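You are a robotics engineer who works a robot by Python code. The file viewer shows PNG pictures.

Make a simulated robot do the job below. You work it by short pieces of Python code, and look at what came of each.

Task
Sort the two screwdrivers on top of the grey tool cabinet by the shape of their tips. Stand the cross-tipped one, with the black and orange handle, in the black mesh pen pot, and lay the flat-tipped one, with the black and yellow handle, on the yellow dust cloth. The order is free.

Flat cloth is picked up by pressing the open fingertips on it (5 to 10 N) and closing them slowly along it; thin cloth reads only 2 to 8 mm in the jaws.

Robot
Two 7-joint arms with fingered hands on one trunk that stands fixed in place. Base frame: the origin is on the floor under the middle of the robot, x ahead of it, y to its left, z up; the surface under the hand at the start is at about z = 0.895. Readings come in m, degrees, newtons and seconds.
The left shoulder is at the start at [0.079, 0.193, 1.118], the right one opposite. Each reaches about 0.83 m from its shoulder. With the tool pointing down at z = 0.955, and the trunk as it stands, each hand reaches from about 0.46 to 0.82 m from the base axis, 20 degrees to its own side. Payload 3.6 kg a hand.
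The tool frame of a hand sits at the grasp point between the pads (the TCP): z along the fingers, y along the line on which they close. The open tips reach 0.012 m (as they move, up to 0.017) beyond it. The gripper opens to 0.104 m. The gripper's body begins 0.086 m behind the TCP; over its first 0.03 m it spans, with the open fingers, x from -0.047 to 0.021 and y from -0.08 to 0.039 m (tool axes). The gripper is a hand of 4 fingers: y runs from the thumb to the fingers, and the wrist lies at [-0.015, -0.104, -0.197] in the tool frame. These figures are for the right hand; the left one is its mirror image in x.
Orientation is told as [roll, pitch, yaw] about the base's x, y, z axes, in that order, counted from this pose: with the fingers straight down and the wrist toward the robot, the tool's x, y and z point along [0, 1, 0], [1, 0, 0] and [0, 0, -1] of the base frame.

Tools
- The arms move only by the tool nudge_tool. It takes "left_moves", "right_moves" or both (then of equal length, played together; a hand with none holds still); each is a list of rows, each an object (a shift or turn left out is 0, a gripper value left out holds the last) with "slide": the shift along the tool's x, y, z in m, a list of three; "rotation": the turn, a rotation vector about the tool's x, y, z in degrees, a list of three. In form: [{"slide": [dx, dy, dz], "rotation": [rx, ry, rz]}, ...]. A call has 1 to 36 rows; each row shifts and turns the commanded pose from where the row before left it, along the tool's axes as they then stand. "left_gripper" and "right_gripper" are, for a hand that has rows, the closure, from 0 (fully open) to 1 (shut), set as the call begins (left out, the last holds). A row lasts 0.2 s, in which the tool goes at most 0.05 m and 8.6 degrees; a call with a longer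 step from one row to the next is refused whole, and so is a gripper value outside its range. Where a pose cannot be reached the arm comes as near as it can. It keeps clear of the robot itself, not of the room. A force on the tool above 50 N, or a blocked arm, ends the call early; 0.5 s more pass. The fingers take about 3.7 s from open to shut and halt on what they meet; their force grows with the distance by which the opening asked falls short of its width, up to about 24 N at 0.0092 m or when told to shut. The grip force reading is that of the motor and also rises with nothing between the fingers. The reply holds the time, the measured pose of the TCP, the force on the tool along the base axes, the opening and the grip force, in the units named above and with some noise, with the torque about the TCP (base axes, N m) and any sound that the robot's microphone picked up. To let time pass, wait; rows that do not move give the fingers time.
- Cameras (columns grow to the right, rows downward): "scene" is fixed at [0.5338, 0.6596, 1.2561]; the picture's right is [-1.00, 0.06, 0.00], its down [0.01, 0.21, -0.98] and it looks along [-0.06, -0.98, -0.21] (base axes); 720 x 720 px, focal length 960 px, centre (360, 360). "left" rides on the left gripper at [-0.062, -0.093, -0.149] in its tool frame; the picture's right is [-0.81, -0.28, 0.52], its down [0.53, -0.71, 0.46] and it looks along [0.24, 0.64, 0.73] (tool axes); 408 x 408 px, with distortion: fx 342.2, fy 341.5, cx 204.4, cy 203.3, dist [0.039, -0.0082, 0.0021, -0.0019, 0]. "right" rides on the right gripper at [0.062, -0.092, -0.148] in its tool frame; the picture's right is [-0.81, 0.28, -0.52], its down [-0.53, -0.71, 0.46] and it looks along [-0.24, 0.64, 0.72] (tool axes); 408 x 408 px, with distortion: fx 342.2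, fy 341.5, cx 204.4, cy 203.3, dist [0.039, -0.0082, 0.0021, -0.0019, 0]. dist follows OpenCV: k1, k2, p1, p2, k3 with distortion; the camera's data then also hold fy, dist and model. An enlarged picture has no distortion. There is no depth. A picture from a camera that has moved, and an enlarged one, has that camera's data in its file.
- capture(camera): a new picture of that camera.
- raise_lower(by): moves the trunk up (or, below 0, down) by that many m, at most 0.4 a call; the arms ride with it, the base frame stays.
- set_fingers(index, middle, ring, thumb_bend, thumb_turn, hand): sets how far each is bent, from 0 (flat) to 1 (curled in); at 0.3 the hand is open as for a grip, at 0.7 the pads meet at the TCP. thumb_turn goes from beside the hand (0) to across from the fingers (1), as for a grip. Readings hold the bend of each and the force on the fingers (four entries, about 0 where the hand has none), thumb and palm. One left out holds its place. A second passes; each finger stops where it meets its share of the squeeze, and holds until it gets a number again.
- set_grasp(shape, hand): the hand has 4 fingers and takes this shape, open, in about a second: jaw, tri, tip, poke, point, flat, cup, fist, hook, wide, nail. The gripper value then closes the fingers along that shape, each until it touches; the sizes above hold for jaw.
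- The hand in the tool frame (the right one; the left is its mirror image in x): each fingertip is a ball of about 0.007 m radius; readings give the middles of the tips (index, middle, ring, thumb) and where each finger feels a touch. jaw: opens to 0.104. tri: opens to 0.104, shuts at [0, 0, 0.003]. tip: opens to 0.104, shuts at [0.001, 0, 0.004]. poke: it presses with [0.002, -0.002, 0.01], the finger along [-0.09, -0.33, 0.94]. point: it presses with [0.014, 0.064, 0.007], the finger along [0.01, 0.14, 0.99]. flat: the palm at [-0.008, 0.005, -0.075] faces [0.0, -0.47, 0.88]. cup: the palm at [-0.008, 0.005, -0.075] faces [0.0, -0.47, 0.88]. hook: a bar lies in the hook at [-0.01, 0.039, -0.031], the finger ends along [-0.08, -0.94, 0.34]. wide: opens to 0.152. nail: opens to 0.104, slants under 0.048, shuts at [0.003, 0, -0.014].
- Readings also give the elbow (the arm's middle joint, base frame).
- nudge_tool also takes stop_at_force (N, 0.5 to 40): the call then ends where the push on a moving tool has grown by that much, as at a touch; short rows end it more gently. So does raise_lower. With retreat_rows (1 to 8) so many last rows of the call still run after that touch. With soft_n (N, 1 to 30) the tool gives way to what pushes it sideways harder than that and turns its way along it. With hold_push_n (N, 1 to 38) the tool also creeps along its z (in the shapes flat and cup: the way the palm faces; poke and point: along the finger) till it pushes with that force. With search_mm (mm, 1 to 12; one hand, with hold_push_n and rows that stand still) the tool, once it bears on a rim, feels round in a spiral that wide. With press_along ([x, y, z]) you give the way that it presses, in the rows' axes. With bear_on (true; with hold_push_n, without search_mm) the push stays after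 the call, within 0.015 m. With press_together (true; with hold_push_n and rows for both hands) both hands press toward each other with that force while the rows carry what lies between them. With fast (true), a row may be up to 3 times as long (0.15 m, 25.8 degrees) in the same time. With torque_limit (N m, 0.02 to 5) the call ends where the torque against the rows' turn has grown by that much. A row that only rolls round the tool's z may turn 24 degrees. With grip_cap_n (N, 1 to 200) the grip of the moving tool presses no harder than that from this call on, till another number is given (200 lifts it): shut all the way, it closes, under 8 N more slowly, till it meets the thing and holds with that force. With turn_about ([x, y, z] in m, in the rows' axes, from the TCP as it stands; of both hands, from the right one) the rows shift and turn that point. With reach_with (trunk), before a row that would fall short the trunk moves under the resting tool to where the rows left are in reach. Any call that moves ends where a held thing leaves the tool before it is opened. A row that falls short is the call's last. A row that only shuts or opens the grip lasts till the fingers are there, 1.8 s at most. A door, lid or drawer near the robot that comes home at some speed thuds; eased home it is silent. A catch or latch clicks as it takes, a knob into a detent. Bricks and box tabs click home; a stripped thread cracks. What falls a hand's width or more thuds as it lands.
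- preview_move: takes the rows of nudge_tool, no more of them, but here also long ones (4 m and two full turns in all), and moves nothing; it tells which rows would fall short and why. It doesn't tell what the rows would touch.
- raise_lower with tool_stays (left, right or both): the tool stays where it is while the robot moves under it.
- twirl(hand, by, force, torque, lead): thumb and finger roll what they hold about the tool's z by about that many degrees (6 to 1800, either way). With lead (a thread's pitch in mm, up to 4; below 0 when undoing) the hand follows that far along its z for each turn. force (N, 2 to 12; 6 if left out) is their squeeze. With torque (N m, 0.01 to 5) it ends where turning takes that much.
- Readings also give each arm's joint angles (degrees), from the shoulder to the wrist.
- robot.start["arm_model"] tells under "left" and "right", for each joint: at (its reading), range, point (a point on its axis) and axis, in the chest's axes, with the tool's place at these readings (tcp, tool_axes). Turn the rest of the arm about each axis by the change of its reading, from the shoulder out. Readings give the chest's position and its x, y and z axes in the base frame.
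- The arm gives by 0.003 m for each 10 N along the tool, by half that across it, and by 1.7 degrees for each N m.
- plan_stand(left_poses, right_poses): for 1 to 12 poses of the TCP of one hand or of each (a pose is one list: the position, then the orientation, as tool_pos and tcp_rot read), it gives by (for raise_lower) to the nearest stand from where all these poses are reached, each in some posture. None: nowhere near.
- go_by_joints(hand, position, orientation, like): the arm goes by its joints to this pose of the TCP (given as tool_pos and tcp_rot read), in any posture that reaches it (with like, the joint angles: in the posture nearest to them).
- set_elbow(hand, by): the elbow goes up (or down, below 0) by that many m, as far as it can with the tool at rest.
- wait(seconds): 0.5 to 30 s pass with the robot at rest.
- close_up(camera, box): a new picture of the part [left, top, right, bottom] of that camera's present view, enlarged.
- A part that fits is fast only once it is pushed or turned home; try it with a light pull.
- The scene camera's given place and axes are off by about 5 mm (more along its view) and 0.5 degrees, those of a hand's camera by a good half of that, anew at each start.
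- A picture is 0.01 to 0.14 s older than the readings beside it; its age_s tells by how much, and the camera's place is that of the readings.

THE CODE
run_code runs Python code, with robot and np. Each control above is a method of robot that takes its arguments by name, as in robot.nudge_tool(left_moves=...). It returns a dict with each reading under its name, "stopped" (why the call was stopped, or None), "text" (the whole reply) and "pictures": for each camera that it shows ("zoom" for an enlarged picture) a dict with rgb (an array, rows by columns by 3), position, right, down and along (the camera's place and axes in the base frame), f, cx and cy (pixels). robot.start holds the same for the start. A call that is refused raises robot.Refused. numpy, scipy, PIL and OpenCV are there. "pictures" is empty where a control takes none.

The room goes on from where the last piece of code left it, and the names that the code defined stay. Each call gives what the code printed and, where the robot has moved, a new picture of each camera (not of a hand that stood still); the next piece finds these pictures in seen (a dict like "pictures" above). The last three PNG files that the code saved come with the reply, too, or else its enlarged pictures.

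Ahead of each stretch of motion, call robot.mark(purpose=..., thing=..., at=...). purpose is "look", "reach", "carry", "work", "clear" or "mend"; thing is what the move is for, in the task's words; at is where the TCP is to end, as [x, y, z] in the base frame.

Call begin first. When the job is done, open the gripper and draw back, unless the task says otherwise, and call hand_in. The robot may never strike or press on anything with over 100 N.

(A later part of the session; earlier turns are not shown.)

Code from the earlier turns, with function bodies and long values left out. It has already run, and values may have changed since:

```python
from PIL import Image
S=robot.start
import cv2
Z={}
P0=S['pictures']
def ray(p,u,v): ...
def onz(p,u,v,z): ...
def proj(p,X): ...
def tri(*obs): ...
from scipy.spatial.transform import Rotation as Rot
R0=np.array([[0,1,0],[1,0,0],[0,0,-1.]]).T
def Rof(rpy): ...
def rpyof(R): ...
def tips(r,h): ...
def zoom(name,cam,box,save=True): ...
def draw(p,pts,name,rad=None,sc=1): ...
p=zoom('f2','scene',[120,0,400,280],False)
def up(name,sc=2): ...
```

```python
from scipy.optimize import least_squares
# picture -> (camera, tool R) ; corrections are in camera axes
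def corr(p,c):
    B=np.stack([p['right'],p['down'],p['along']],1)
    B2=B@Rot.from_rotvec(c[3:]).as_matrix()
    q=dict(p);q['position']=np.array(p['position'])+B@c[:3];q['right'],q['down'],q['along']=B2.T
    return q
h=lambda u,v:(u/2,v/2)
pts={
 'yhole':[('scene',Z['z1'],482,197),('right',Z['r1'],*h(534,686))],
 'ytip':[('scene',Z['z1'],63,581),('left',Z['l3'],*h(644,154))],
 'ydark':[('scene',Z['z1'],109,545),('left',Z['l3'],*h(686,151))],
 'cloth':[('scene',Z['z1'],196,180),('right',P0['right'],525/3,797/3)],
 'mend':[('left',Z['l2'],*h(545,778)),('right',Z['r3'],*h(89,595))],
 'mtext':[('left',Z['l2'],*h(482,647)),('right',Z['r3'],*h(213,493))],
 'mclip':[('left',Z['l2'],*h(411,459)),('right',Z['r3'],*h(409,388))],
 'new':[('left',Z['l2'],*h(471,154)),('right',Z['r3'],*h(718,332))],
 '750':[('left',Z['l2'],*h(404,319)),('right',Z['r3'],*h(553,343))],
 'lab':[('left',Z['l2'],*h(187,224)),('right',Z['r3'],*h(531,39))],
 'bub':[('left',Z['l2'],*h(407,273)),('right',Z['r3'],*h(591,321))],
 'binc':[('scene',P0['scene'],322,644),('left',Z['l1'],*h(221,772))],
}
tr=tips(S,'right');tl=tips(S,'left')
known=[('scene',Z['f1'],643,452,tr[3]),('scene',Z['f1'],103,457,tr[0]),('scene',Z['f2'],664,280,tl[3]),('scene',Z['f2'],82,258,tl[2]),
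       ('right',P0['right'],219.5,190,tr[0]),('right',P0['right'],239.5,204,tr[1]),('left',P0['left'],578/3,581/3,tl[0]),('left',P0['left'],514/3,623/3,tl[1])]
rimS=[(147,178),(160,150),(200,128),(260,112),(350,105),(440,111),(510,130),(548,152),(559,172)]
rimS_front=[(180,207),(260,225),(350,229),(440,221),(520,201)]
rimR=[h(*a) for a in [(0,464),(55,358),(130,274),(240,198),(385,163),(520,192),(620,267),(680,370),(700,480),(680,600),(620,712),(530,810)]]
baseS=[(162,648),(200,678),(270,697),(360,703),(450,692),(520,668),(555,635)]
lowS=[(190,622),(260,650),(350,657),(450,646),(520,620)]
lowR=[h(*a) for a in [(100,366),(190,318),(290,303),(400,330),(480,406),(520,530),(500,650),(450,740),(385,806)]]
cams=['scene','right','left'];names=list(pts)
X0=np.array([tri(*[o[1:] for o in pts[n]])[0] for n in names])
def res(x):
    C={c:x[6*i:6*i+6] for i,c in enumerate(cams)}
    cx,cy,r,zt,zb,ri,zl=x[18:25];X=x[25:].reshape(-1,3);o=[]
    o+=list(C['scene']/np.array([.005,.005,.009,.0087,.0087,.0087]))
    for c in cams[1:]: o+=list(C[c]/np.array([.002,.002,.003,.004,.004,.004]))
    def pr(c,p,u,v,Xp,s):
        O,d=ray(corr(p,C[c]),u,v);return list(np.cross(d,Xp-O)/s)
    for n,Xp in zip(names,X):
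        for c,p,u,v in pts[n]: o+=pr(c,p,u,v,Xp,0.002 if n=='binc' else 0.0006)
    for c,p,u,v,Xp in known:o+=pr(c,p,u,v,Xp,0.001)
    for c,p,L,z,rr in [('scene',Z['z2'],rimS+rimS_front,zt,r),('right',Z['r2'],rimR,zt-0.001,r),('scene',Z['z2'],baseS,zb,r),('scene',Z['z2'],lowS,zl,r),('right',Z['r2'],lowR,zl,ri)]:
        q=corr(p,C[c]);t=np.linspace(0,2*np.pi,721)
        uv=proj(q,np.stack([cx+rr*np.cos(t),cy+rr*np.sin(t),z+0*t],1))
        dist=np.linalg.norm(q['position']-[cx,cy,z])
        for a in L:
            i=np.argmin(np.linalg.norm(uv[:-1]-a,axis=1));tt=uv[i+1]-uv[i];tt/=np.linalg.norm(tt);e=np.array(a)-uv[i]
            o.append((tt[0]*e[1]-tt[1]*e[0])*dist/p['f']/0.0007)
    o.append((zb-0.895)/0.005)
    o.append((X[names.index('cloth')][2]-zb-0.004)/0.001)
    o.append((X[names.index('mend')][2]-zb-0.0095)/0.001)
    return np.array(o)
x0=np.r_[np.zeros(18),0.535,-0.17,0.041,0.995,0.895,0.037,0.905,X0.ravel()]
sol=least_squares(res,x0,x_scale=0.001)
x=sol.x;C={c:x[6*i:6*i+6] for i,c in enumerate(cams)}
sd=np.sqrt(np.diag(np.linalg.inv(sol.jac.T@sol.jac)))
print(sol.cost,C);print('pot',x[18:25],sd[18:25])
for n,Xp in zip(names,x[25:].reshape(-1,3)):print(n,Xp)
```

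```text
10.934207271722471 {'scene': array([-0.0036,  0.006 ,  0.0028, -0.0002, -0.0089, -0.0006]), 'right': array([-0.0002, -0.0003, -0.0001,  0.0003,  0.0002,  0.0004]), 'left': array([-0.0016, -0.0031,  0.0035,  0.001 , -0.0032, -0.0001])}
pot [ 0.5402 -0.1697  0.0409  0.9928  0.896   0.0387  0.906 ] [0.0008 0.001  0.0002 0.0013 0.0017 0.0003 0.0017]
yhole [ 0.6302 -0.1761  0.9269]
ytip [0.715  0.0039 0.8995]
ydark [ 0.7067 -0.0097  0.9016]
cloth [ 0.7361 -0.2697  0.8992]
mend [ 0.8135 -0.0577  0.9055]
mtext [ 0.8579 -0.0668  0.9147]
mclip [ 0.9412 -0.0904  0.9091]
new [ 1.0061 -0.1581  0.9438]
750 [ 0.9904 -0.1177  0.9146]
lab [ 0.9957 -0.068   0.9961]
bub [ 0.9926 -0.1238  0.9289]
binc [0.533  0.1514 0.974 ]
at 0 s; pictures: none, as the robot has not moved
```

```python
cs=lambda p:corr(p,C['scene']);cr=lambda p:corr(p,C['right']);cl=lambda p:corr(p,C['left'])
def mid(p,a,b,z):
    o,d1=ray(p,*a);o,d2=ray(p,*b);d=d1+d2;d/=np.linalg.norm(d);t=(z-o[2])/d[2]
    return o+t*d, round(float(t*np.linalg.norm(d1-d2)),4)
p=cr(Z['r1'])
print('Y butt band',mid(p,h(452,746),h(583,632),0.912))
print('Y mid',mid(p,h(350,615),h(478,505),0.911))
print('Y neck',mid(p,h(272,484),h(372,407),0.909))
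print('Y collar',mid(p,h(210,415),h(322,338),0.908))
print('Y shaft',onz(p,*h(243,356),0.908),onz(p,*h(0,45),0.903),'butt',onz(p,*h(562,752),0.912))
p=cl(Z['l1'])
print('O butt band',mid(p,h(357,348),h(449,520),0.912))
print('O mid',mid(p,h(530,270),h(618,446),0.911))
print('O neck',mid(p,h(663,233),h(742,363),0.909))
print('O collar',mid(p,h(755,186),h(825,335),0.908))
print('O butt',onz(p,*h(328,470),0.912),'hole',onz(p,*h(367,410),0.927))
p=cs(Z['z3'])
for z in (0.899,0.902,0.906): print('O tip',z,onz(p,397,160,z))
print('O collar',mid(p,(234,500),(457,497),0.908), 'shaft',onz(p,365,405,0.905))
p=cs(Z['z1']);print('Y root',onz(p,313,376,0.908),onz(p,313,376,0.910))
print('cloth', [onz(cs(P0['scene']),u/1.7,v/1.7,0.899) for u,v in [(196,866),(240,768),(517,759),(530,857)]])
print('edge', [onz(cs(P0['scene']),u/1.7,v/1.7,0.896) for u,v in [(630,1220),(600,960),(100,765),(400,758)]])
p=cl(Z['l3']);print('bin',[onz(p,*h(*a),0.974) for a in [(270,262),(37,395),(493,752),(380,505)]],onz(p,*h(540,765),0.896))
p=cr(P0['right']);print('eraser',[onz(p,u/3,v/3,0.925) for u,v in [(345,598),(425,648),(517,517),(450,467)]])
print('fan base',onz(p,625/3,510/3,0.9),onz(p,690/3,437/3,0.9))
```

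```text
Y butt band (array([ 0.6337, -0.1752,  0.912 ]), 0.0324)
Y mid (array([ 0.6475, -0.1442,  0.911 ]), 0.0317)
Y neck (array([ 0.6601, -0.1164,  0.909 ]), 0.0239)
Y collar (array([ 0.6678, -0.0995,  0.908 ]), 0.0257)
Y shaft [ 0.6691 -0.0933  0.908 ] [ 0.7055 -0.0164  0.903 ] butt [ 0.6264 -0.1891  0.912 ]
O butt band (array([0.5815, 0.1046, 0.912 ]), 0.0334)
O mid (array([0.5809, 0.0694, 0.911 ]), 0.0332)
O neck (array([0.5811, 0.0435, 0.909 ]), 0.0252)
O collar (array([0.5807, 0.0265, 0.908 ]), 0.0275)
O butt [0.5811 0.1208 0.912 ] hole [0.5843 0.1067 0.927 ]
O tip 0.899 [ 0.5805 -0.0845  0.899 ]
O tip 0.902 [ 0.5801 -0.0781  0.902 ]
O tip 0.906 [ 0.5796 -0.0697  0.906 ]
O collar (array([0.5811, 0.0262, 0.908 ]), 0.0264) shaft [ 0.5804 -0.0027  0.905 ]
Y root [ 0.669  -0.0918  0.908 ] [ 0.6682 -0.0874  0.91  ]
cloth [array([ 0.7361, -0.2707,  0.899 ]), array([ 0.7426, -0.4637,  0.899 ]), array([ 0.5463, -0.4739,  0.899 ]), array([ 0.5378, -0.2746,  0.899 ])]
edge [array([0.5016, 0.1047, 0.896 ]), array([ 0.5021, -0.1305,  0.896 ]), array([ 0.8464, -0.4862,  0.896 ]), array([ 0.6317, -0.491 ,  0.896 ])]
bin [array([0.7171, 0.1492, 0.974 ]), array([0.7178, 0.2644, 0.974 ]), array([0.5335, 0.1503, 0.974 ]), array([0.6141, 0.15  , 0.974 ])] [0.5354 0.1546 0.896 ]
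eraser [array([ 0.765 , -0.1421,  0.925 ]), array([ 0.7643, -0.1865,  0.925 ]), array([ 0.8705, -0.1973,  0.925 ]), array([ 0.874 , -0.1523,  0.925 ])]
fan base [ 0.9512 -0.2611  0.9   ] [ 1.0512 -0.2851  0.9   ]
at 0 s; pictures: none, as the robot has not moved
```

```python
p=cr(P0['right'])
print('back edge',[onz(p,u/3,v/3,0.896) for u,v in [(200,5),(435,172),(595,292),(740,395)]])
print('back edge L',[onz(cl(P0['left']),u/3,v/3,0.896) for u,v in [(530,470),(865,222),(1040,100)]])
print('cable',tri((cl(P0['left']),1097/3,57/3),(p,678/3,368/3)))
for xw in (1.09,1.12,1.15):
    out=[]
    for u,v in [(1128,390),(1222,327)]:
        o,d=ray(p,u/3,v/3);out.append(o+d*(xw-o[0])/d[0])
    print(xw,out)
def enh(name,sc=1,g=0.6):
    a=Z[name]['rgb'].astype(float);lo,hi=np.percentile(a,[1,99]);a=np.clip((a-lo)/(hi-lo),0,1)**g*255
    Image.fromarray(cv2.resize(a.astype(np.uint8),None,fx=sc,fy=sc,interpolation=cv2.INTER_CUBIC)).save(name+'.png')
zoom('w1','right',[308,60,408,160],False);enh('w1',2,1)
zoom('w2','right',[248,248,408,408],False);enh('w2',2,1)
zoom('w3','scene',[0,330,440,720],False);enh('w3',1,0.8)
```

```text
back edge [array([1.1204, 0.1298, 0.896 ]), array([ 1.1291, -0.0419,  0.896 ]), array([ 1.1291, -0.1782,  0.896 ]), array([ 1.1346, -0.3127,  0.896 ])]
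back edge L [array([1.1192, 0.2519, 0.896 ]), array([ 1.1273, -0.0704,  0.896 ]), array([ 1.1234, -0.211 ,  0.896 ])]
cable (array([ 1.1492, -0.2662,  0.8742]), [0.002, 0.002])
1.09 [array([ 1.09  , -0.4776,  1.1006]), array([ 1.09  , -0.4785,  1.1615])]
1.12 [array([ 1.12  , -0.4947,  1.0888]), array([ 1.12  , -0.4957,  1.1527])]
1.15 [array([ 1.15  , -0.5119,  1.077 ]), array([ 1.15  , -0.513 ,  1.1439])]
at 0 s; pictures: w1.png, w2.png, w3.png
```

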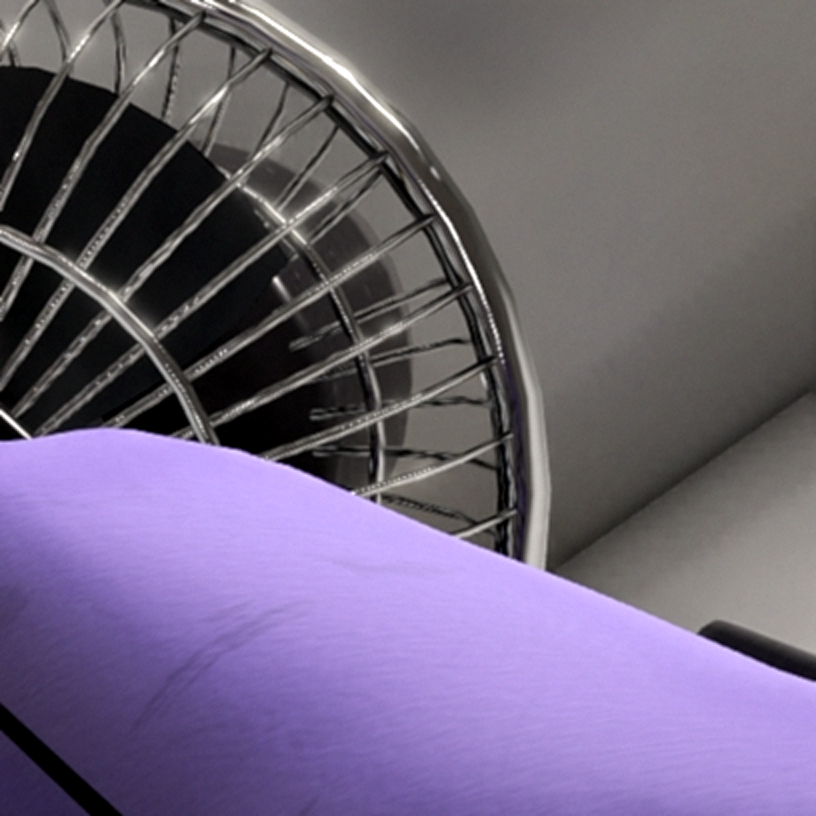

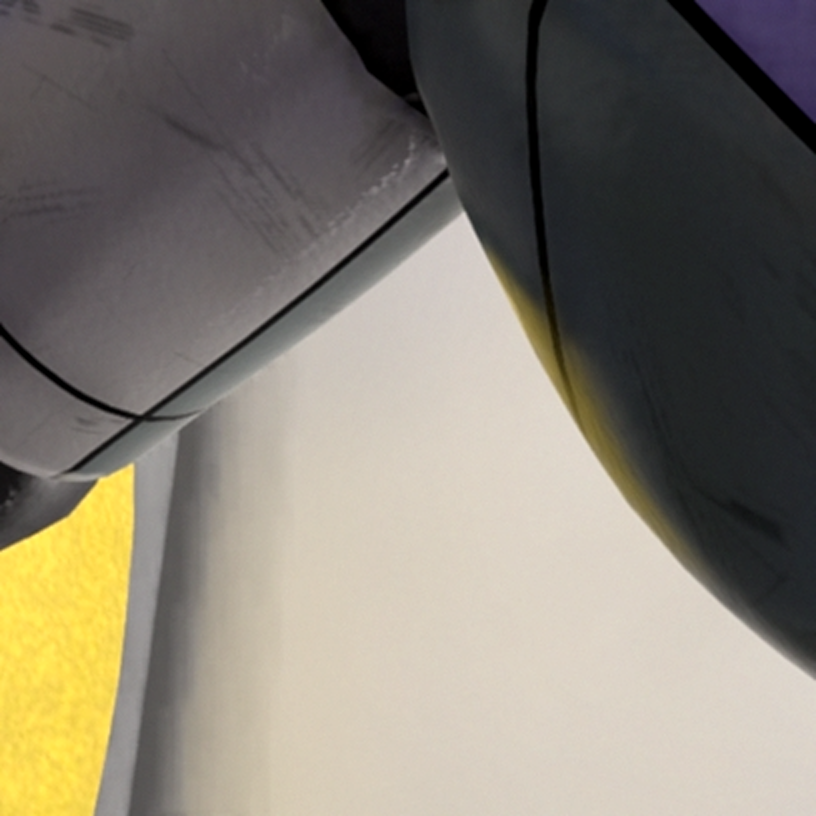

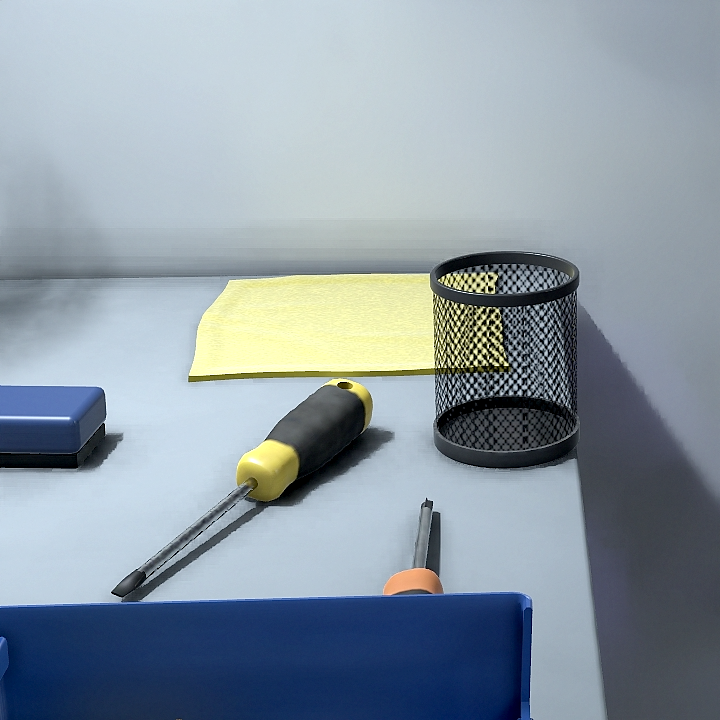

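```python
AM=S['arm_model']['right']
CH=np.array(S['chest position']);CA=np.array(S['chest axes']).T
rng=np.array(AM['range'],float)
def fk(q,AM=AM):
    R=np.eye(3);t=np.zeros(3);P=[];A=[]
    for i in range(7):
        p=np.array(AM['point'][i]);a=np.array(AM['axis'][i]);a=a/np.linalg.norm(a)
        P.append(R@p+t);A.append(R@a)
        Ri=Rot.from_rotvec(a*np.radians(q[i]-AM['at'][i])).as_matrix()
        t=t+R@(p-Ri@p);R=R@Ri
    return CH+CA@(R@np.array(AM['tcp'])+t),CA@R@np.array(AM['tool_axes']).T,CH+np.array(P)@CA.T,np.array(A)@CA.T
q0=np.array(S['right_joint angles'])
print(fk(q0)[:3])
def ik(q,p,R,it=40):
    q=np.clip(q.copy(),rng[:,0],rng[:,1])
    for k in range(it):
        t,Rc,P,A=fk(q);e=np.r_[p-t,0.2*Rot.from_matrix(R@Rc.T).as_rotvec()]
        if np.linalg.norm(e)<1e-4:break
        J=np.r_[np.cross(A,t-P).T,0.2*A.T];fr=np.ones(7,bool)
        for _ in range(3):
            Jf=J*fr;dq=np.degrees(Jf.T@np.linalg.solve(Jf@Jf.T+1e-5*np.eye(6),e))
            bad=((q+dq<rng[:,0])&(q<=rng[:,0]+1e-6))|((q+dq>rng[:,1])&(q>=rng[:,1]-1e-6))
            if not bad.any():break
            fr&=~bad
        q=np.clip(q+dq*min(1,10/np.abs(dq).max()),rng[:,0],rng[:,1])
    return q,np.linalg.norm(e)
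def sim(q,wps,n=12):
    p,R=fk(q)[:2];R=Rot.from_matrix(R).as_matrix()
    for w in wps:
        p2=np.array(w[:3],float);R2=Rof(w[3:]);rv=Rot.from_matrix(R2@R.T).as_rotvec();em=0
        for s in np.linspace(0,1,n+1)[1:]:
            q,e=ik(q,p+s*(p2-p),Rot.from_rotvec(s*rv).as_matrix()@R);em=max(em,e)
        P=fk(q)[2];print(w,'q',np.round(q),'elb',np.round(P[3],3),'wr',np.round(P[5],3),'err',round(em,4));p,R=p2,R2
    return q
def rows_between(p,R,poses):
    rows=[]
    for p2,R2 in poses:
        rows.append({'slide':[float(v) for v in R.T@(p2-p)],'rotation':[float(v) for v in Rot.from_matrix(R.T@R2).as_rotvec(degrees=True)]});p,R=p2,R2
    return rows
W=lambda w:(np.array(w[:3],float),Rof(w[3:]))
plan=[[0.648,-0.143,0.98,0,0,-24],[0.648,-0.143,0.916,0,0,-24],[0.648,-0.143,1.0,0,0,-24],[0.61,-0.40,0.97,0,0,-42],[0.61,-0.40,0.92,0,0,-42],[0.62,-0.39,1.04,0,0,-42],[0.64,-0.17,1.04,0,0,-20],[0.581,0.07,1.0,0,0,0],[0.581,0.076,0.916,0,0,0],[0.581,0.05,1.04,0,0,0],[0.56,-0.08,1.16,45,0,-10],[0.54,-0.16,1.19,80,0,-20],[0.54,-0.14,1.055,78,0,-20],[0.51,-0.22,1.08,78,0,-20]]
sim(q0,plan)
r=robot.preview_move(right_moves=rows_between(np.array(S['right_tool_pos']),Rof(S['right_tcp_rot']),[W(w) for w in plan]))
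print(r['text']);print(r.keys())
```

```text
(array([ 0.572 , -0.1931,  1.1927]), array([[ 0.0006,  1.    , -0.001 ],
       [ 1.    , -0.0006,  0.0006],
       [ 0.0005, -0.001 , -1.    ]]), array([[ 0.0789, -0.1248,  1.1187],
       [ 0.0789, -0.1928,  1.1187],
       [ 0.1574, -0.2433,  1.1256],
       [ 0.349 , -0.3451,  1.1643],
       [ 0.4033, -0.3125,  1.2373],
       [ 0.4677, -0.2082,  1.3901],
       [ 0.5008, -0.2082,  1.3462]]))
[0.648, -0.143, 0.98, 0, 0, -24] q [ 106.   26.  -55.   86.   36. -103.   64.] elb [ 0.365 -0.306  1.058] wr [ 0.546 -0.114  1.177] err 0.0
[0.648, -0.143, 0.916, 0, 0, -24] q [100.  27. -58.  87.  32. -97.  66.] elb [ 0.354 -0.311  1.025] wr [ 0.546 -0.114  1.113] err 0.0
[0.648, -0.143, 1.0, 0, 0, -24] q [ 109.   25.  -55.   85.   37. -105.   63.] elb [ 0.368 -0.303  1.069] wr [ 0.546 -0.114  1.197] err 0.0001
[0.61, -0.4, 0.97, 0, 0, -42] q [ 98.  54. -46.  89.  41. -97.  59.] elb [ 0.27  -0.433  1.058] wr [ 0.522 -0.341  1.167] err 0.0
[0.61, -0.4, 0.92, 0, 0, -42] q [ 92.  55. -47.  89.  39. -91.  62.] elb [ 0.26  -0.436  1.04 ] wr [ 0.522 -0.341  1.117] err 0.0
[0.62, -0.39, 1.04, 0, 0, -42] q [ 109.   49.  -46.   83.   40. -104.   54.] elb [ 0.298 -0.415  1.09 ] wr [ 0.532 -0.331  1.237] err 0.0
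[0.64, -0.17, 1.04, 0, 0, -20] q [ 112.   29.  -51.   87.   41. -106.   56.] elb [ 0.362 -0.324  1.087] wr [ 0.537 -0.148  1.237] err 0.0
[0.581, 0.07, 1.0, 0, 0, 0] q [ 110.    4.  -60.   87.   38. -104.   63.] elb [ 0.389 -0.19   1.071] wr [0.477 0.055 1.197] err 0.0
[0.581, 0.076, 0.916, 0, 0, 0] q [102.   6. -66.  88.  33. -97.  66.] elb [ 0.378 -0.196  1.025] wr [0.477 0.061 1.113] err 0.0001
[0.581, 0.05, 1.04, 0, 0, 0] q [ 114.    6.  -57.   88.   42. -107.   60.] elb [ 0.391 -0.2    1.092] wr [0.477 0.035 1.237] err 0.0
[0.56, -0.08, 1.16, 45, 0, -10] q [100.  28. -20. 110.  58. -99.  75.] elb [ 0.349 -0.33   1.039] wr [ 0.431 -0.21   1.289] err 0.0
[0.54, -0.16, 1.19, 80, 0, -20] q [ 74.  30.   7. 125.  60. -81.  86.] elb [ 0.281 -0.35   0.938] wr [ 0.375 -0.309  1.209] err 0.0
[0.54, -0.14, 1.055, 78, 0, -20] q [ 50.  23.   8. 129.  54. -67.  72.] elb [ 0.195 -0.32   0.857] wr [ 0.375 -0.289  1.081] err 0.0
[0.51, -0.22, 1.08, 78, 0, -20] q [ 46.  31.  23. 127.  71. -71.  68.] elb [ 0.172 -0.365  0.874] wr [ 0.345 -0.369  1.106] err 0.0
every row is in reach
right fingertips at the last pose, as now bent (base frame): [[0.565, -0.237, 1.085], [0.565, -0.24, 1.068], [0.562, -0.247, 1.052], [0.454, -0.199, 1.079]]
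dict_keys(['stopped', 'text', 'every row is in reach', 'right fingertips at the last pose, as now bent (base frame)', 'pictures'])
at 0 s; pictures: scene
```

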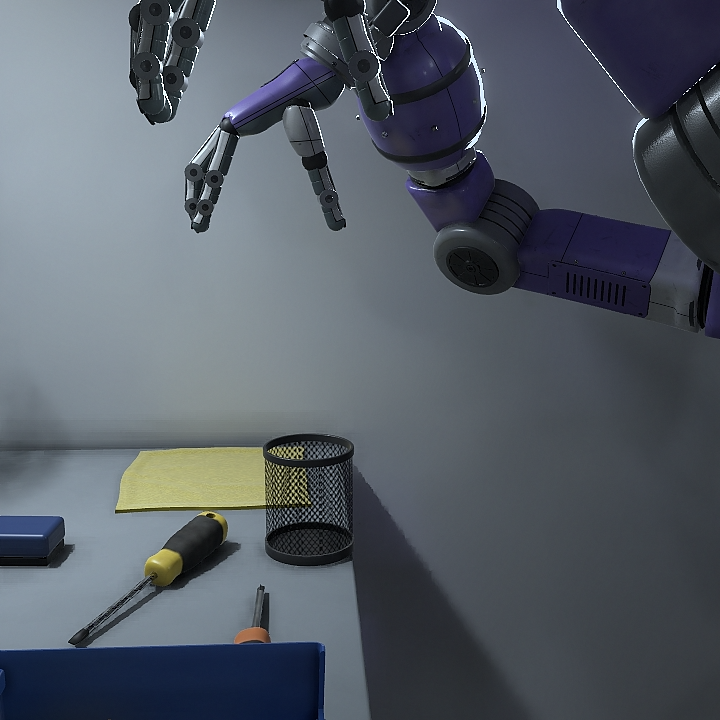

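```python
from scipy.interpolate import BSpline
last=S
def cur(): return np.array(last['right_tool_pos']),Rof(last['right_tcp_rot'])
def path(ctrl,step=0.035,ang=7.0,start=None):
    w0=np.r_[last['right_tool_pos'],last['right_tcp_rot']] if start is None else np.array(start,float)
    c=np.array([w0]+[np.array(w,float) for w in ctrl]);k=min(2,len(c)-1)
    kn=np.r_[[0]*k,np.linspace(0,1,len(c)-k+1),[1]*k];u=np.linspace(0,1,801);D=BSpline(kn,c,k)(u)
    Rs=Rot.from_euler('xyz',D[:,3:],degrees=True)
    ds=np.maximum(np.linalg.norm(np.diff(D[:,:3],axis=0),axis=1)/step,np.degrees((Rs[1:]*Rs[:-1].inv()).magnitude())/ang)
    s=np.r_[0,np.cumsum(ds)]
    n=1
    while True:
        v=np.minimum(1,np.minimum(np.arange(n)+0.7,np.arange(n)[::-1]+0.6)/2.5)
        if v.sum()>=s[-1]:break
        n+=1
    ss=np.cumsum(v)/v.sum()*s[-1]
    return np.stack([np.interp(ss,s,D[:,j]) for j in range(6)],1)
def show(r):
    print('stopped:',r['stopped'])
    print('\n'.join(l for l in r['text'].split('\n') if not l.startswith('left_') and not l.startswith('chest axes')))
def go(ctrl,step=0.035,ang=7.0,**kw):
    global last
    ws=path(ctrl,step,ang);rows=rows_between(*cur(),[W(w) for w in ws])
    print(len(rows),'rows')
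    last=robot.nudge_tool(right_moves=rows,**kw);show(last);return last
robot.mark(purpose='reach',thing='flat-tipped screwdriver with the black and yellow handle',at=[0.648,-0.143,0.916])
go([[0.648,-0.143,1.10,0,0,-24.3],[0.648,-0.143,1.02,0,0,-24.3],[0.648,-0.143,0.962,0,0,-24.3]],right_gripper=0.38)
print(tips(last,'right'))
```

```text
10 rows
stopped: None
clock: 2.4
right_tool_pos: [0.6465, -0.1414, 0.9609]
right_tcp_rot: [0.1, -0.1, -24.3]
right_ft_force: [0.6, -0.9, -0.5]
right_ft_torque: [0.03, 0.0, 0.02]
right_opening: 0.0646
right_grasp_force: 0.0
right_shape: jaw
right_bend: [0.45, 0.46, 0.45, 0.45, 0.99]
right_finger forces: [0.1, 0.0, 0.0, 0.0, 0.0, 0.0]
right_fingertips: [[0.0065, 0.0389, 0.0044], [-0.0102, 0.0392, 0.0046], [-0.0284, 0.0402, -0.0004], [0.0005, -0.0401, 0.0032]]
right_joint angles: [114.2, 30.1, -71.6, 87.2, 46.1, -95.0, 73.2]
right_elbow: [0.3604, -0.3237, 1.0899]
right joints allow a turn about the tool's z of: [80.0, -120.0]
trunk travel left (down, up): [-0.351, 0.185]
chest position: [0.062, -0.0002, 1.1289]
[[ 0.6846 -0.1515  0.9566]
 [ 0.678  -0.1668  0.9564]
 [ 0.6715 -0.1838  0.9613]
 [ 0.6102 -0.1244  0.9576]]
at 2 s; pictures: scene, right
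```

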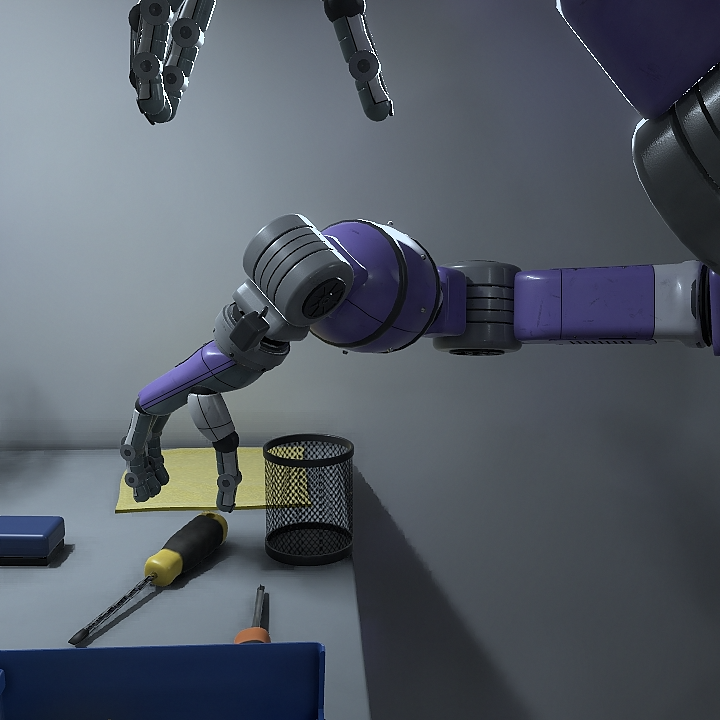

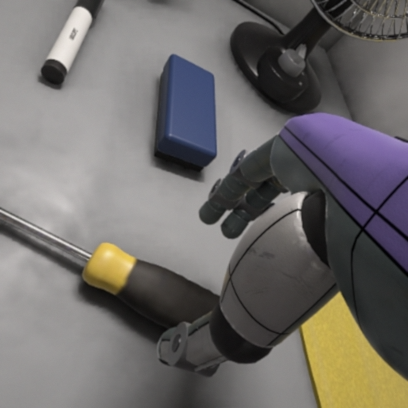

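```python
P1=dict(seen)
Ypts=[[0.6337,-0.1752,0.912],[0.6475,-0.1442,0.911],[0.6601,-0.1164,0.909],[0.6678,-0.0995,0.908],[0.7055,-0.0164,0.903],[0.687,-0.055,0.9055],[0.8135,-0.0577,0.9055],[0.8579,-0.0668,0.9147]]
draw(cr(P1['right']),Ypts+list(tips(last,'right')),'a',0.003,2)
p=zoom('b','scene',[100,280,400,580],False);draw(cs(p),list(tips(last,'right')),'b',0.007)
print(mid(cr(P1['right']),(116,296),(138,259),0.909))
print('corner',onz(cr(P1['right']),327,50,0.896),onz(cr(P1['right']),352,118,0.896))
q1=np.array(last['right_joint angles'])
def family(q,w,rng_=range(-100,31,15)):
    p,R=W(w)
    for q3 in rng_:
        def f(y):
            qq=np.insert(y,2,q3);t,Rc,_,_=fk(qq);return np.r_[p-t,0.2*Rot.from_matrix(R@Rc.T).as_rotvec()]
        s=least_squares(f,np.delete(q,2));q=np.insert(s.x,2,q3);P=fk(q)[2]
        print(np.round(q),np.round(P[3],3),round(float(np.sum(((q-rng.mean(1))/(rng[:,1]-rng[:,0]))**2)),3),round(s.cost,6))
family(q1,[0.647,-0.142,0.961,0,0,-24.3]);print()
family(q1,[0.598,-0.388,0.92,0,0,-52]);print()
family(q1,[0.592,-0.365,0.92,0,0,-64])
```

```text
(array([ 0.6571, -0.1181,  0.909 ]), 0.0253)
corner [ 1.1275 -0.495   0.896 ] [ 0.9566 -0.489   0.896 ]
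[ 133.   31. -100.   87.   63.  -81.   83.] [ 0.356 -0.331  1.17 ] 0.495 0.0
[123.  32. -85.  87.  55. -89.  78.] [ 0.359 -0.332  1.129] 0.444 0.0
[113.  30. -70.  87.  45. -96.  72.] [ 0.362 -0.324  1.087] 0.406 0.0
[ 104.   26.  -55.   87.   34. -102.   64.] [ 0.362 -0.306  1.045] 0.382 0.0
[  95.   18.  -40.   87.   20. -107.   54.] [ 0.36  -0.274  1.005] 0.374 0.0
[  89.    8.  -25.   87.    3. -110.   41.] [ 0.354 -0.226  0.973] 0.384 0.0
[  85.   -4.  -10.   87.  -16. -109.   26.] [ 0.345 -0.165  0.956] 0.412 0.0
[  84.  -17.    5.   87.  -33. -103.   12.] [ 0.334 -0.102  0.961] 0.458 0.0
[ 87. -29.  20.  87. -48. -94.   2.] [ 0.323 -0.049  0.985] 0.514 0.0

[ 129.   59. -100.   92.   56.  -83.   88.] [ 0.264 -0.445  1.136] 0.466 0.0
[118.  59. -85.  92.  51. -88.  85.] [ 0.264 -0.446  1.109] 0.411 0.0
[107.  58. -70.  92.  46. -93.  81.] [ 0.264 -0.443  1.081] 0.367 0.0
[ 97.  55. -55.  92.  39. -97.  76.] [ 0.267 -0.435  1.052] 0.333 0.0
[  88.   50.  -40.   92.   31. -102.   69.] [ 0.271 -0.419  1.018] 0.31 0.0
[  81.   42.  -25.   92.   20. -106.   60.] [ 0.278 -0.392  0.982] 0.301 0.0
[  76.   31.  -10.   92.    4. -109.   46.] [ 0.29  -0.348  0.947] 0.306 0.0
[  76.   17.    5.   92.  -15. -108.   31.] [ 0.307 -0.285  0.925] 0.327 0.0
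[  79.    2.   20.   92.  -33. -101.   16.] [ 0.327 -0.215  0.928] 0.364 0.0

[ 128.   54. -100.   91.   58.  -93.  102.] [ 0.286 -0.427  1.138] 0.521 0.0
[118.  54. -85.  91.  51. -98.  98.] [ 0.286 -0.428  1.108] 0.468 0.0
[ 108.   53.  -70.   91.   44. -103.   93.] [ 0.286 -0.424  1.077] 0.425 0.0
[  98.   49.  -55.   91.   36. -108.   87.] [ 0.288 -0.414  1.045] 0.392 0.0
[  89.   44.  -40.   91.   25. -113.   79.] [ 0.291 -0.396  1.009] 0.369 0.0
[  82.   35.  -25.   91.   11. -116.   68.] [ 0.297 -0.364  0.973] 0.358 0.0
[  78.   24.  -10.   91.   -8. -116.   53.] [ 0.306 -0.314  0.941] 0.36 0.0
[  77.   10.    5.   91.  -28. -112.   38.] [ 0.318 -0.249  0.925] 0.376 0.0
[  80.   -4.   20.   91.  -46. -102.   25.] [ 0.331 -0.181  0.933] 0.409 0.0
at 2 s; pictures: a.png, b.png
```

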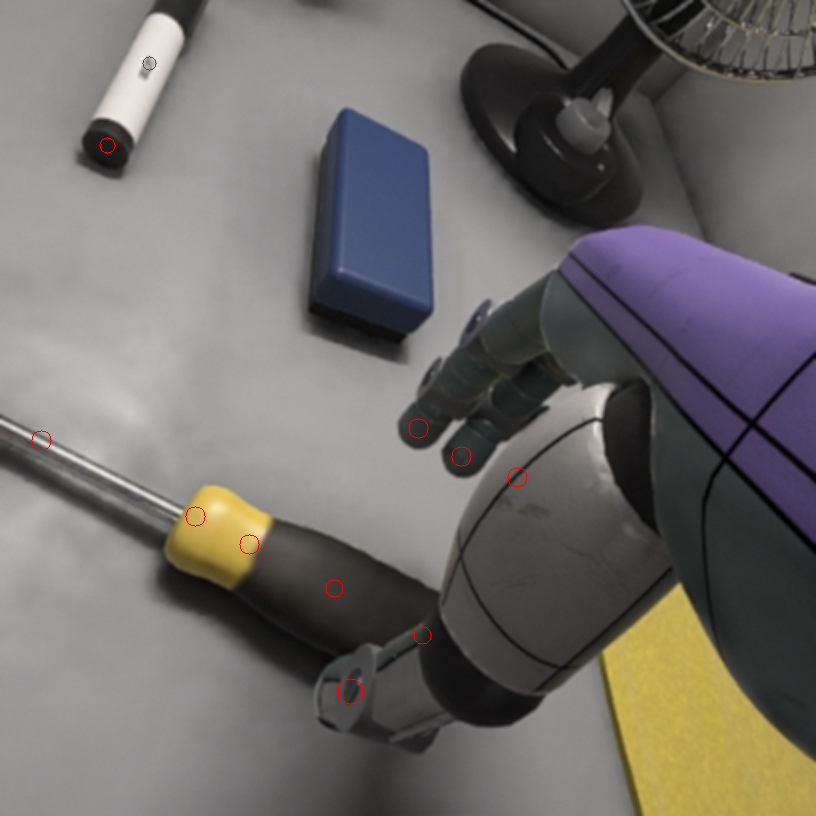

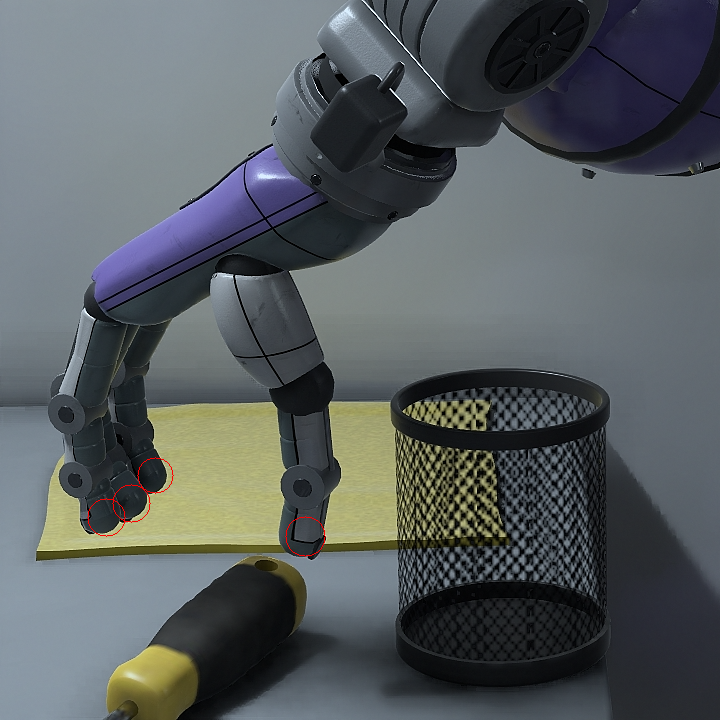

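```python
go([[0.6468,-0.1428,0.912,0,0,-24.3]],step=0.022)
last=robot.nudge_tool(right_moves=[{'slide':[0,0,0]}],right_gripper=1.0,grip_cap_n=14);show(last)
print(tips(last,'right'))
p=zoom('b','scene',[60,420,300,660])
```

```text
5 rows
stopped: None
clock: 3.8
right_tool_pos: [0.6475, -0.1451, 0.9108]
right_tcp_rot: [0.1, -0.1, -24.3]
right_ft_force: [-0.6, -0.3, -0.4]
right_ft_torque: [-0.02, -0.02, 0.01]
right_opening: 0.0646
right_grasp_force: 0.1
right_shape: jaw
right_bend: [0.45, 0.46, 0.45, 0.45, 0.99]
right_finger forces: [0.1, 0.1, 0.1, 0.1, 0.1, 0.0]
right_fingertips: [[0.0065, 0.0389, 0.0044], [-0.0102, 0.0392, 0.0046], [-0.0284, 0.0402, -0.0004], [0.0005, -0.0401, 0.0032]]
right_joint angles: [108.9, 31.2, -72.8, 88.2, 42.4, -91.2, 75.1]
right_elbow: [0.3521, -0.3272, 1.0659]
right joints allow a turn about the tool's z of: [80.0, -120.0]
trunk travel left (down, up): [-0.351, 0.185]
chest position: [0.0619, -0.0002, 1.1289]
stopped: None
clock: 6.1
right_tool_pos: [0.6474, -0.1442, 0.9113]
right_tcp_rot: [0.1, -0.1, -24.3]
right_ft_force: [-1.0, -0.5, -0.1]
right_mean force: [-0.11, 0.1, 0.11]
right_ft_torque: [0.03, 0.01, 0.01]
right_opening: 0.0266
right_grasp_force: 14.0
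right_shape: jaw
right_bend: [0.61, 0.61, 0.63, 0.58, 1.0]
right_finger forces: [7.5, 3.2, 2.3, 0.0, 13.3, 0.0]
right_fingertips: [[0.0059, 0.0179, 0.0043], [-0.0104, 0.0188, 0.0038], [-0.028, 0.017, 0.0001], [0.0007, -0.0239, 0.0027]]
right_touch: [[0.0063, 0.0132, 0.0049], [-0.0113, 0.0134, 0.0038], [-0.0263, 0.0114, 0.0008], [-0.0007, -0.0193, 0.002]]
right_joint angles: [108.9, 31.2, -72.8, 88.2, 42.4, -91.2, 75.1]
right_elbow: [0.3528, -0.327, 1.0619]
right joints allow a turn about the tool's z of: [80.0, -120.0]
trunk travel left (down, up): [-0.351, 0.185]
chest position: [0.0619, -0.0001, 1.1289]
[[ 0.6662 -0.1462  0.907 ]
 [ 0.6603 -0.1614  0.9075]
 [ 0.6514 -0.1767  0.9112]
 [ 0.6259 -0.1337  0.9086]]
at 6 s; pictures: scene, right, b.png
```

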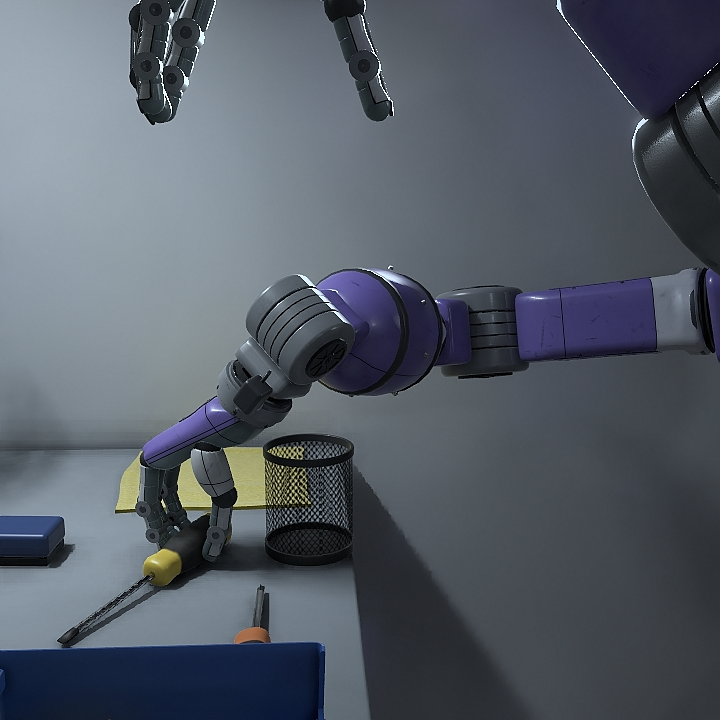

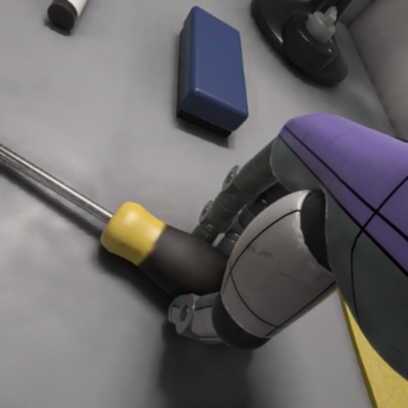

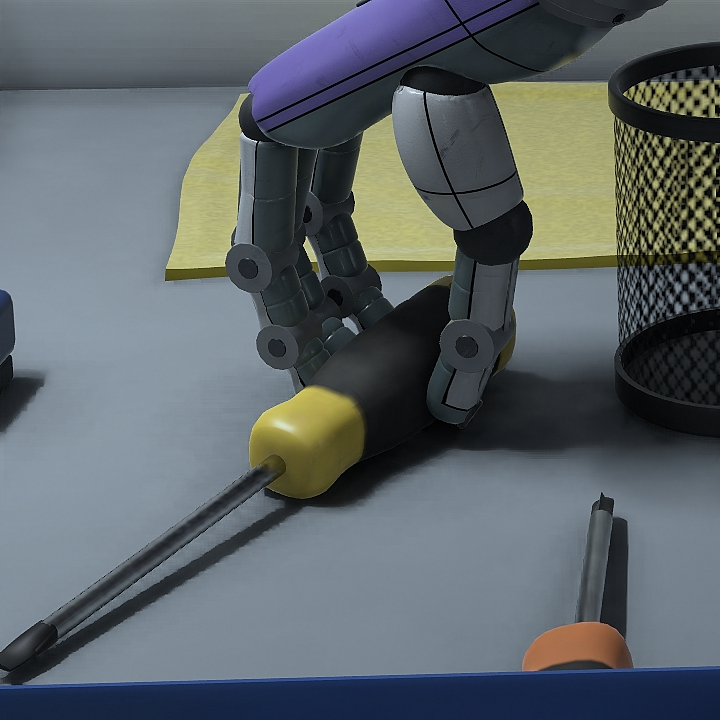

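```python
ctrl=[[0.648,-0.144,1.0,0,0,-24.3],[0.652,-0.27,1.015,0,0,-40],[0.597,-0.374,1.0,0,0,-54],[0.597,-0.374,0.935,0,0,-54]]
print(np.round(path(ctrl),3))
robot.mark(purpose='carry',thing='flat-tipped screwdriver with the black and yellow handle, to the yellow dust cloth',at=[0.597,-0.374,0.914])
go(ctrl)
p=zoom('b','scene',[90,340,330,580])
```

```text
[[  0.647  -0.144   0.92    0.09   -0.09  -24.322]
 [  0.648  -0.146   0.942   0.065  -0.065 -24.588]
 [  0.648  -0.156   0.973   0.032  -0.032 -25.789]
 [  0.649  -0.177   0.997   0.008  -0.008 -28.43 ]
 [  0.65   -0.208   1.008   0.      0.    -32.223]
 [  0.649  -0.24    1.01    0.      0.    -36.28 ]
 [  0.644  -0.272   1.011   0.      0.    -40.374]
 [  0.634  -0.303   1.01    0.      0.    -44.405]
 [  0.62   -0.331   1.006   0.      0.    -48.27 ]
 [  0.606  -0.357   0.991   0.      0.    -51.665]
 [  0.599  -0.371   0.963   0.      0.    -53.585]
 [  0.597  -0.374   0.943   0.      0.    -53.973]
 [  0.597  -0.374   0.935   0.      0.    -54.   ]]
13 rows
stopped: None
clock: 9.1
right_tool_pos: [0.5986, -0.3773, 0.9348]
right_tcp_rot: [-0.1, 0.1, -53.9]
right_ft_force: [0.4, 0.1, -1.4]
right_ft_torque: [0.01, 0.07, -0.02]
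right_opening: 0.0262
right_grasp_force: 14.1
right_shape: jaw
right_bend: [0.61, 0.61, 0.63, 0.57, 1.0]
right_finger forces: [6.5, 3.6, 3.3, 0.0, 13.4, 0.1]
right_fingertips: [[0.0059, 0.0179, 0.0043], [-0.0104, 0.0188, 0.0038], [-0.027, 0.0165, 0.0008], [-0.0004, -0.0234, 0.0028]]
right_touch: [[0.0048, 0.0136, 0.0047], [-0.0111, 0.0143, 0.0043], [-0.0253, 0.0134, 0.0018], [-0.0012, -0.0188, 0.002]]
right_joint angles: [107.8, 55.6, -67.7, 91.8, 45.2, -97.7, 81.6]
right_elbow: [0.2744, -0.4359, 1.0825]
right joints allow a turn about the tool's z of: [80.0, -140.0]
trunk travel left (down, up): [-0.351, 0.185]
chest position: [0.0618, -0.0003, 1.1297]
at 9 s; pictures: scene, right, b.png
```

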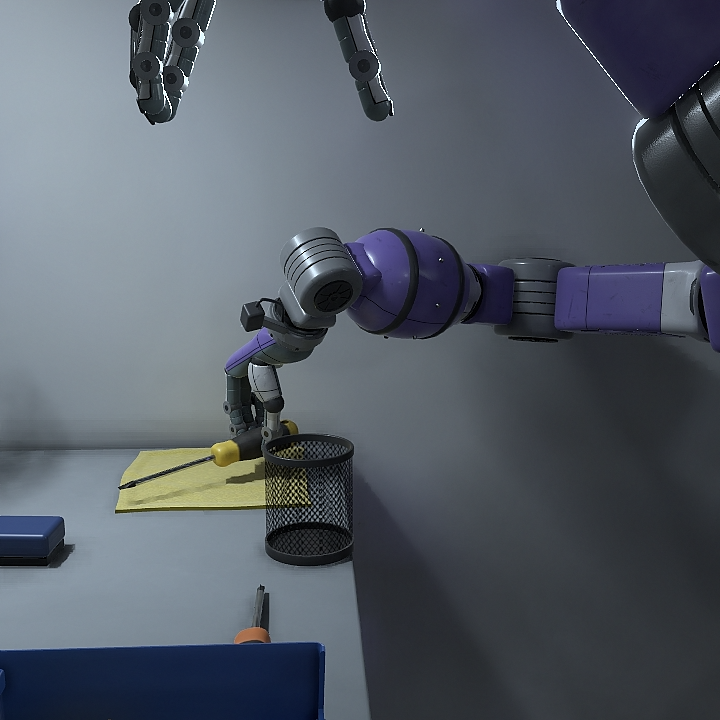

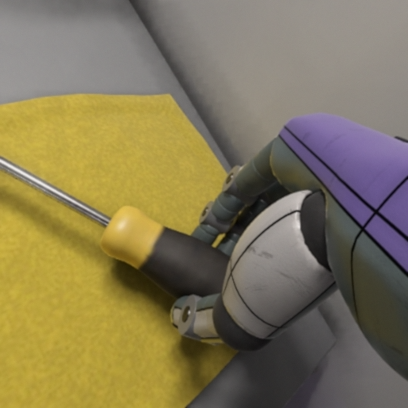

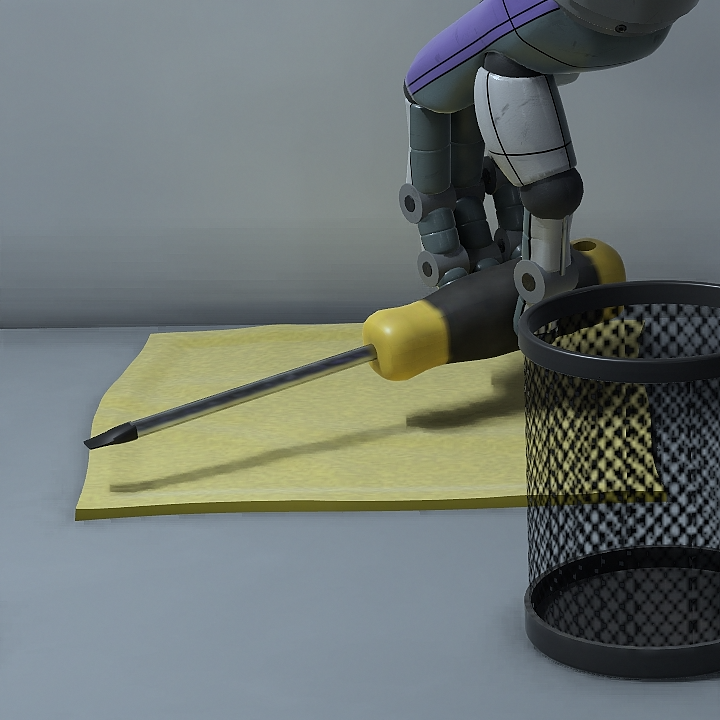

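```python
go([[0.5955,-0.376,0.912,0,0,-54]],step=0.005,stop_at_force=2.5)
p=zoom('b','scene',[90,340,330,580])
```

```text
7 rows
stopped: stopped in row 7 (right hand): the force on the tool changed by as much as was asked; the commanded pose now lies on the row's line, as far along as the tool got
clock: 10.9
right_tool_pos: [0.5944, -0.374, 0.9236]
right_tcp_rot: [0.1, -0.1, -54.0]
right_ft_force: [-0.5, -0.2, 5.4]
right_ft_torque: [0.0, -0.02, 0.0]
right_opening: 0.0195
right_grasp_force: 5.0
right_shape: jaw
right_bend: [0.66, 0.65, 0.65, 0.62, 1.0]
right_finger forces: [1.9, 0.2, 0.6, 0.0, 3.7, 0.0]
right_fingertips: [[0.006, 0.013, 0.0033], [-0.0111, 0.0144, 0.0033], [-0.0281, 0.0146, 0.0], [-0.0002, -0.0138, 0.0011]]
right_touch: [[0.0061, 0.009, 0.0068], -, [-0.0282, 0.0115, 0.0037], [0.0, -0.012, 0.0074]]
right_joint angles: [105.8, 56.0, -67.6, 93.1, 44.4, -96.8, 83.2]
right_elbow: [0.2713, -0.4364, 1.0767]
right joints allow a turn about the tool's z of: [90.0, -140.0]
trunk travel left (down, up): [-0.351, 0.185]
chest position: [0.0606, 0.0003, 1.1296]
stopped in row 7 (right hand): the force on the tool changed by as much as was asked; the commanded pose now lies on the row's line, as far along as the tool got
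at 11 s; pictures: scene, right, b.png
```

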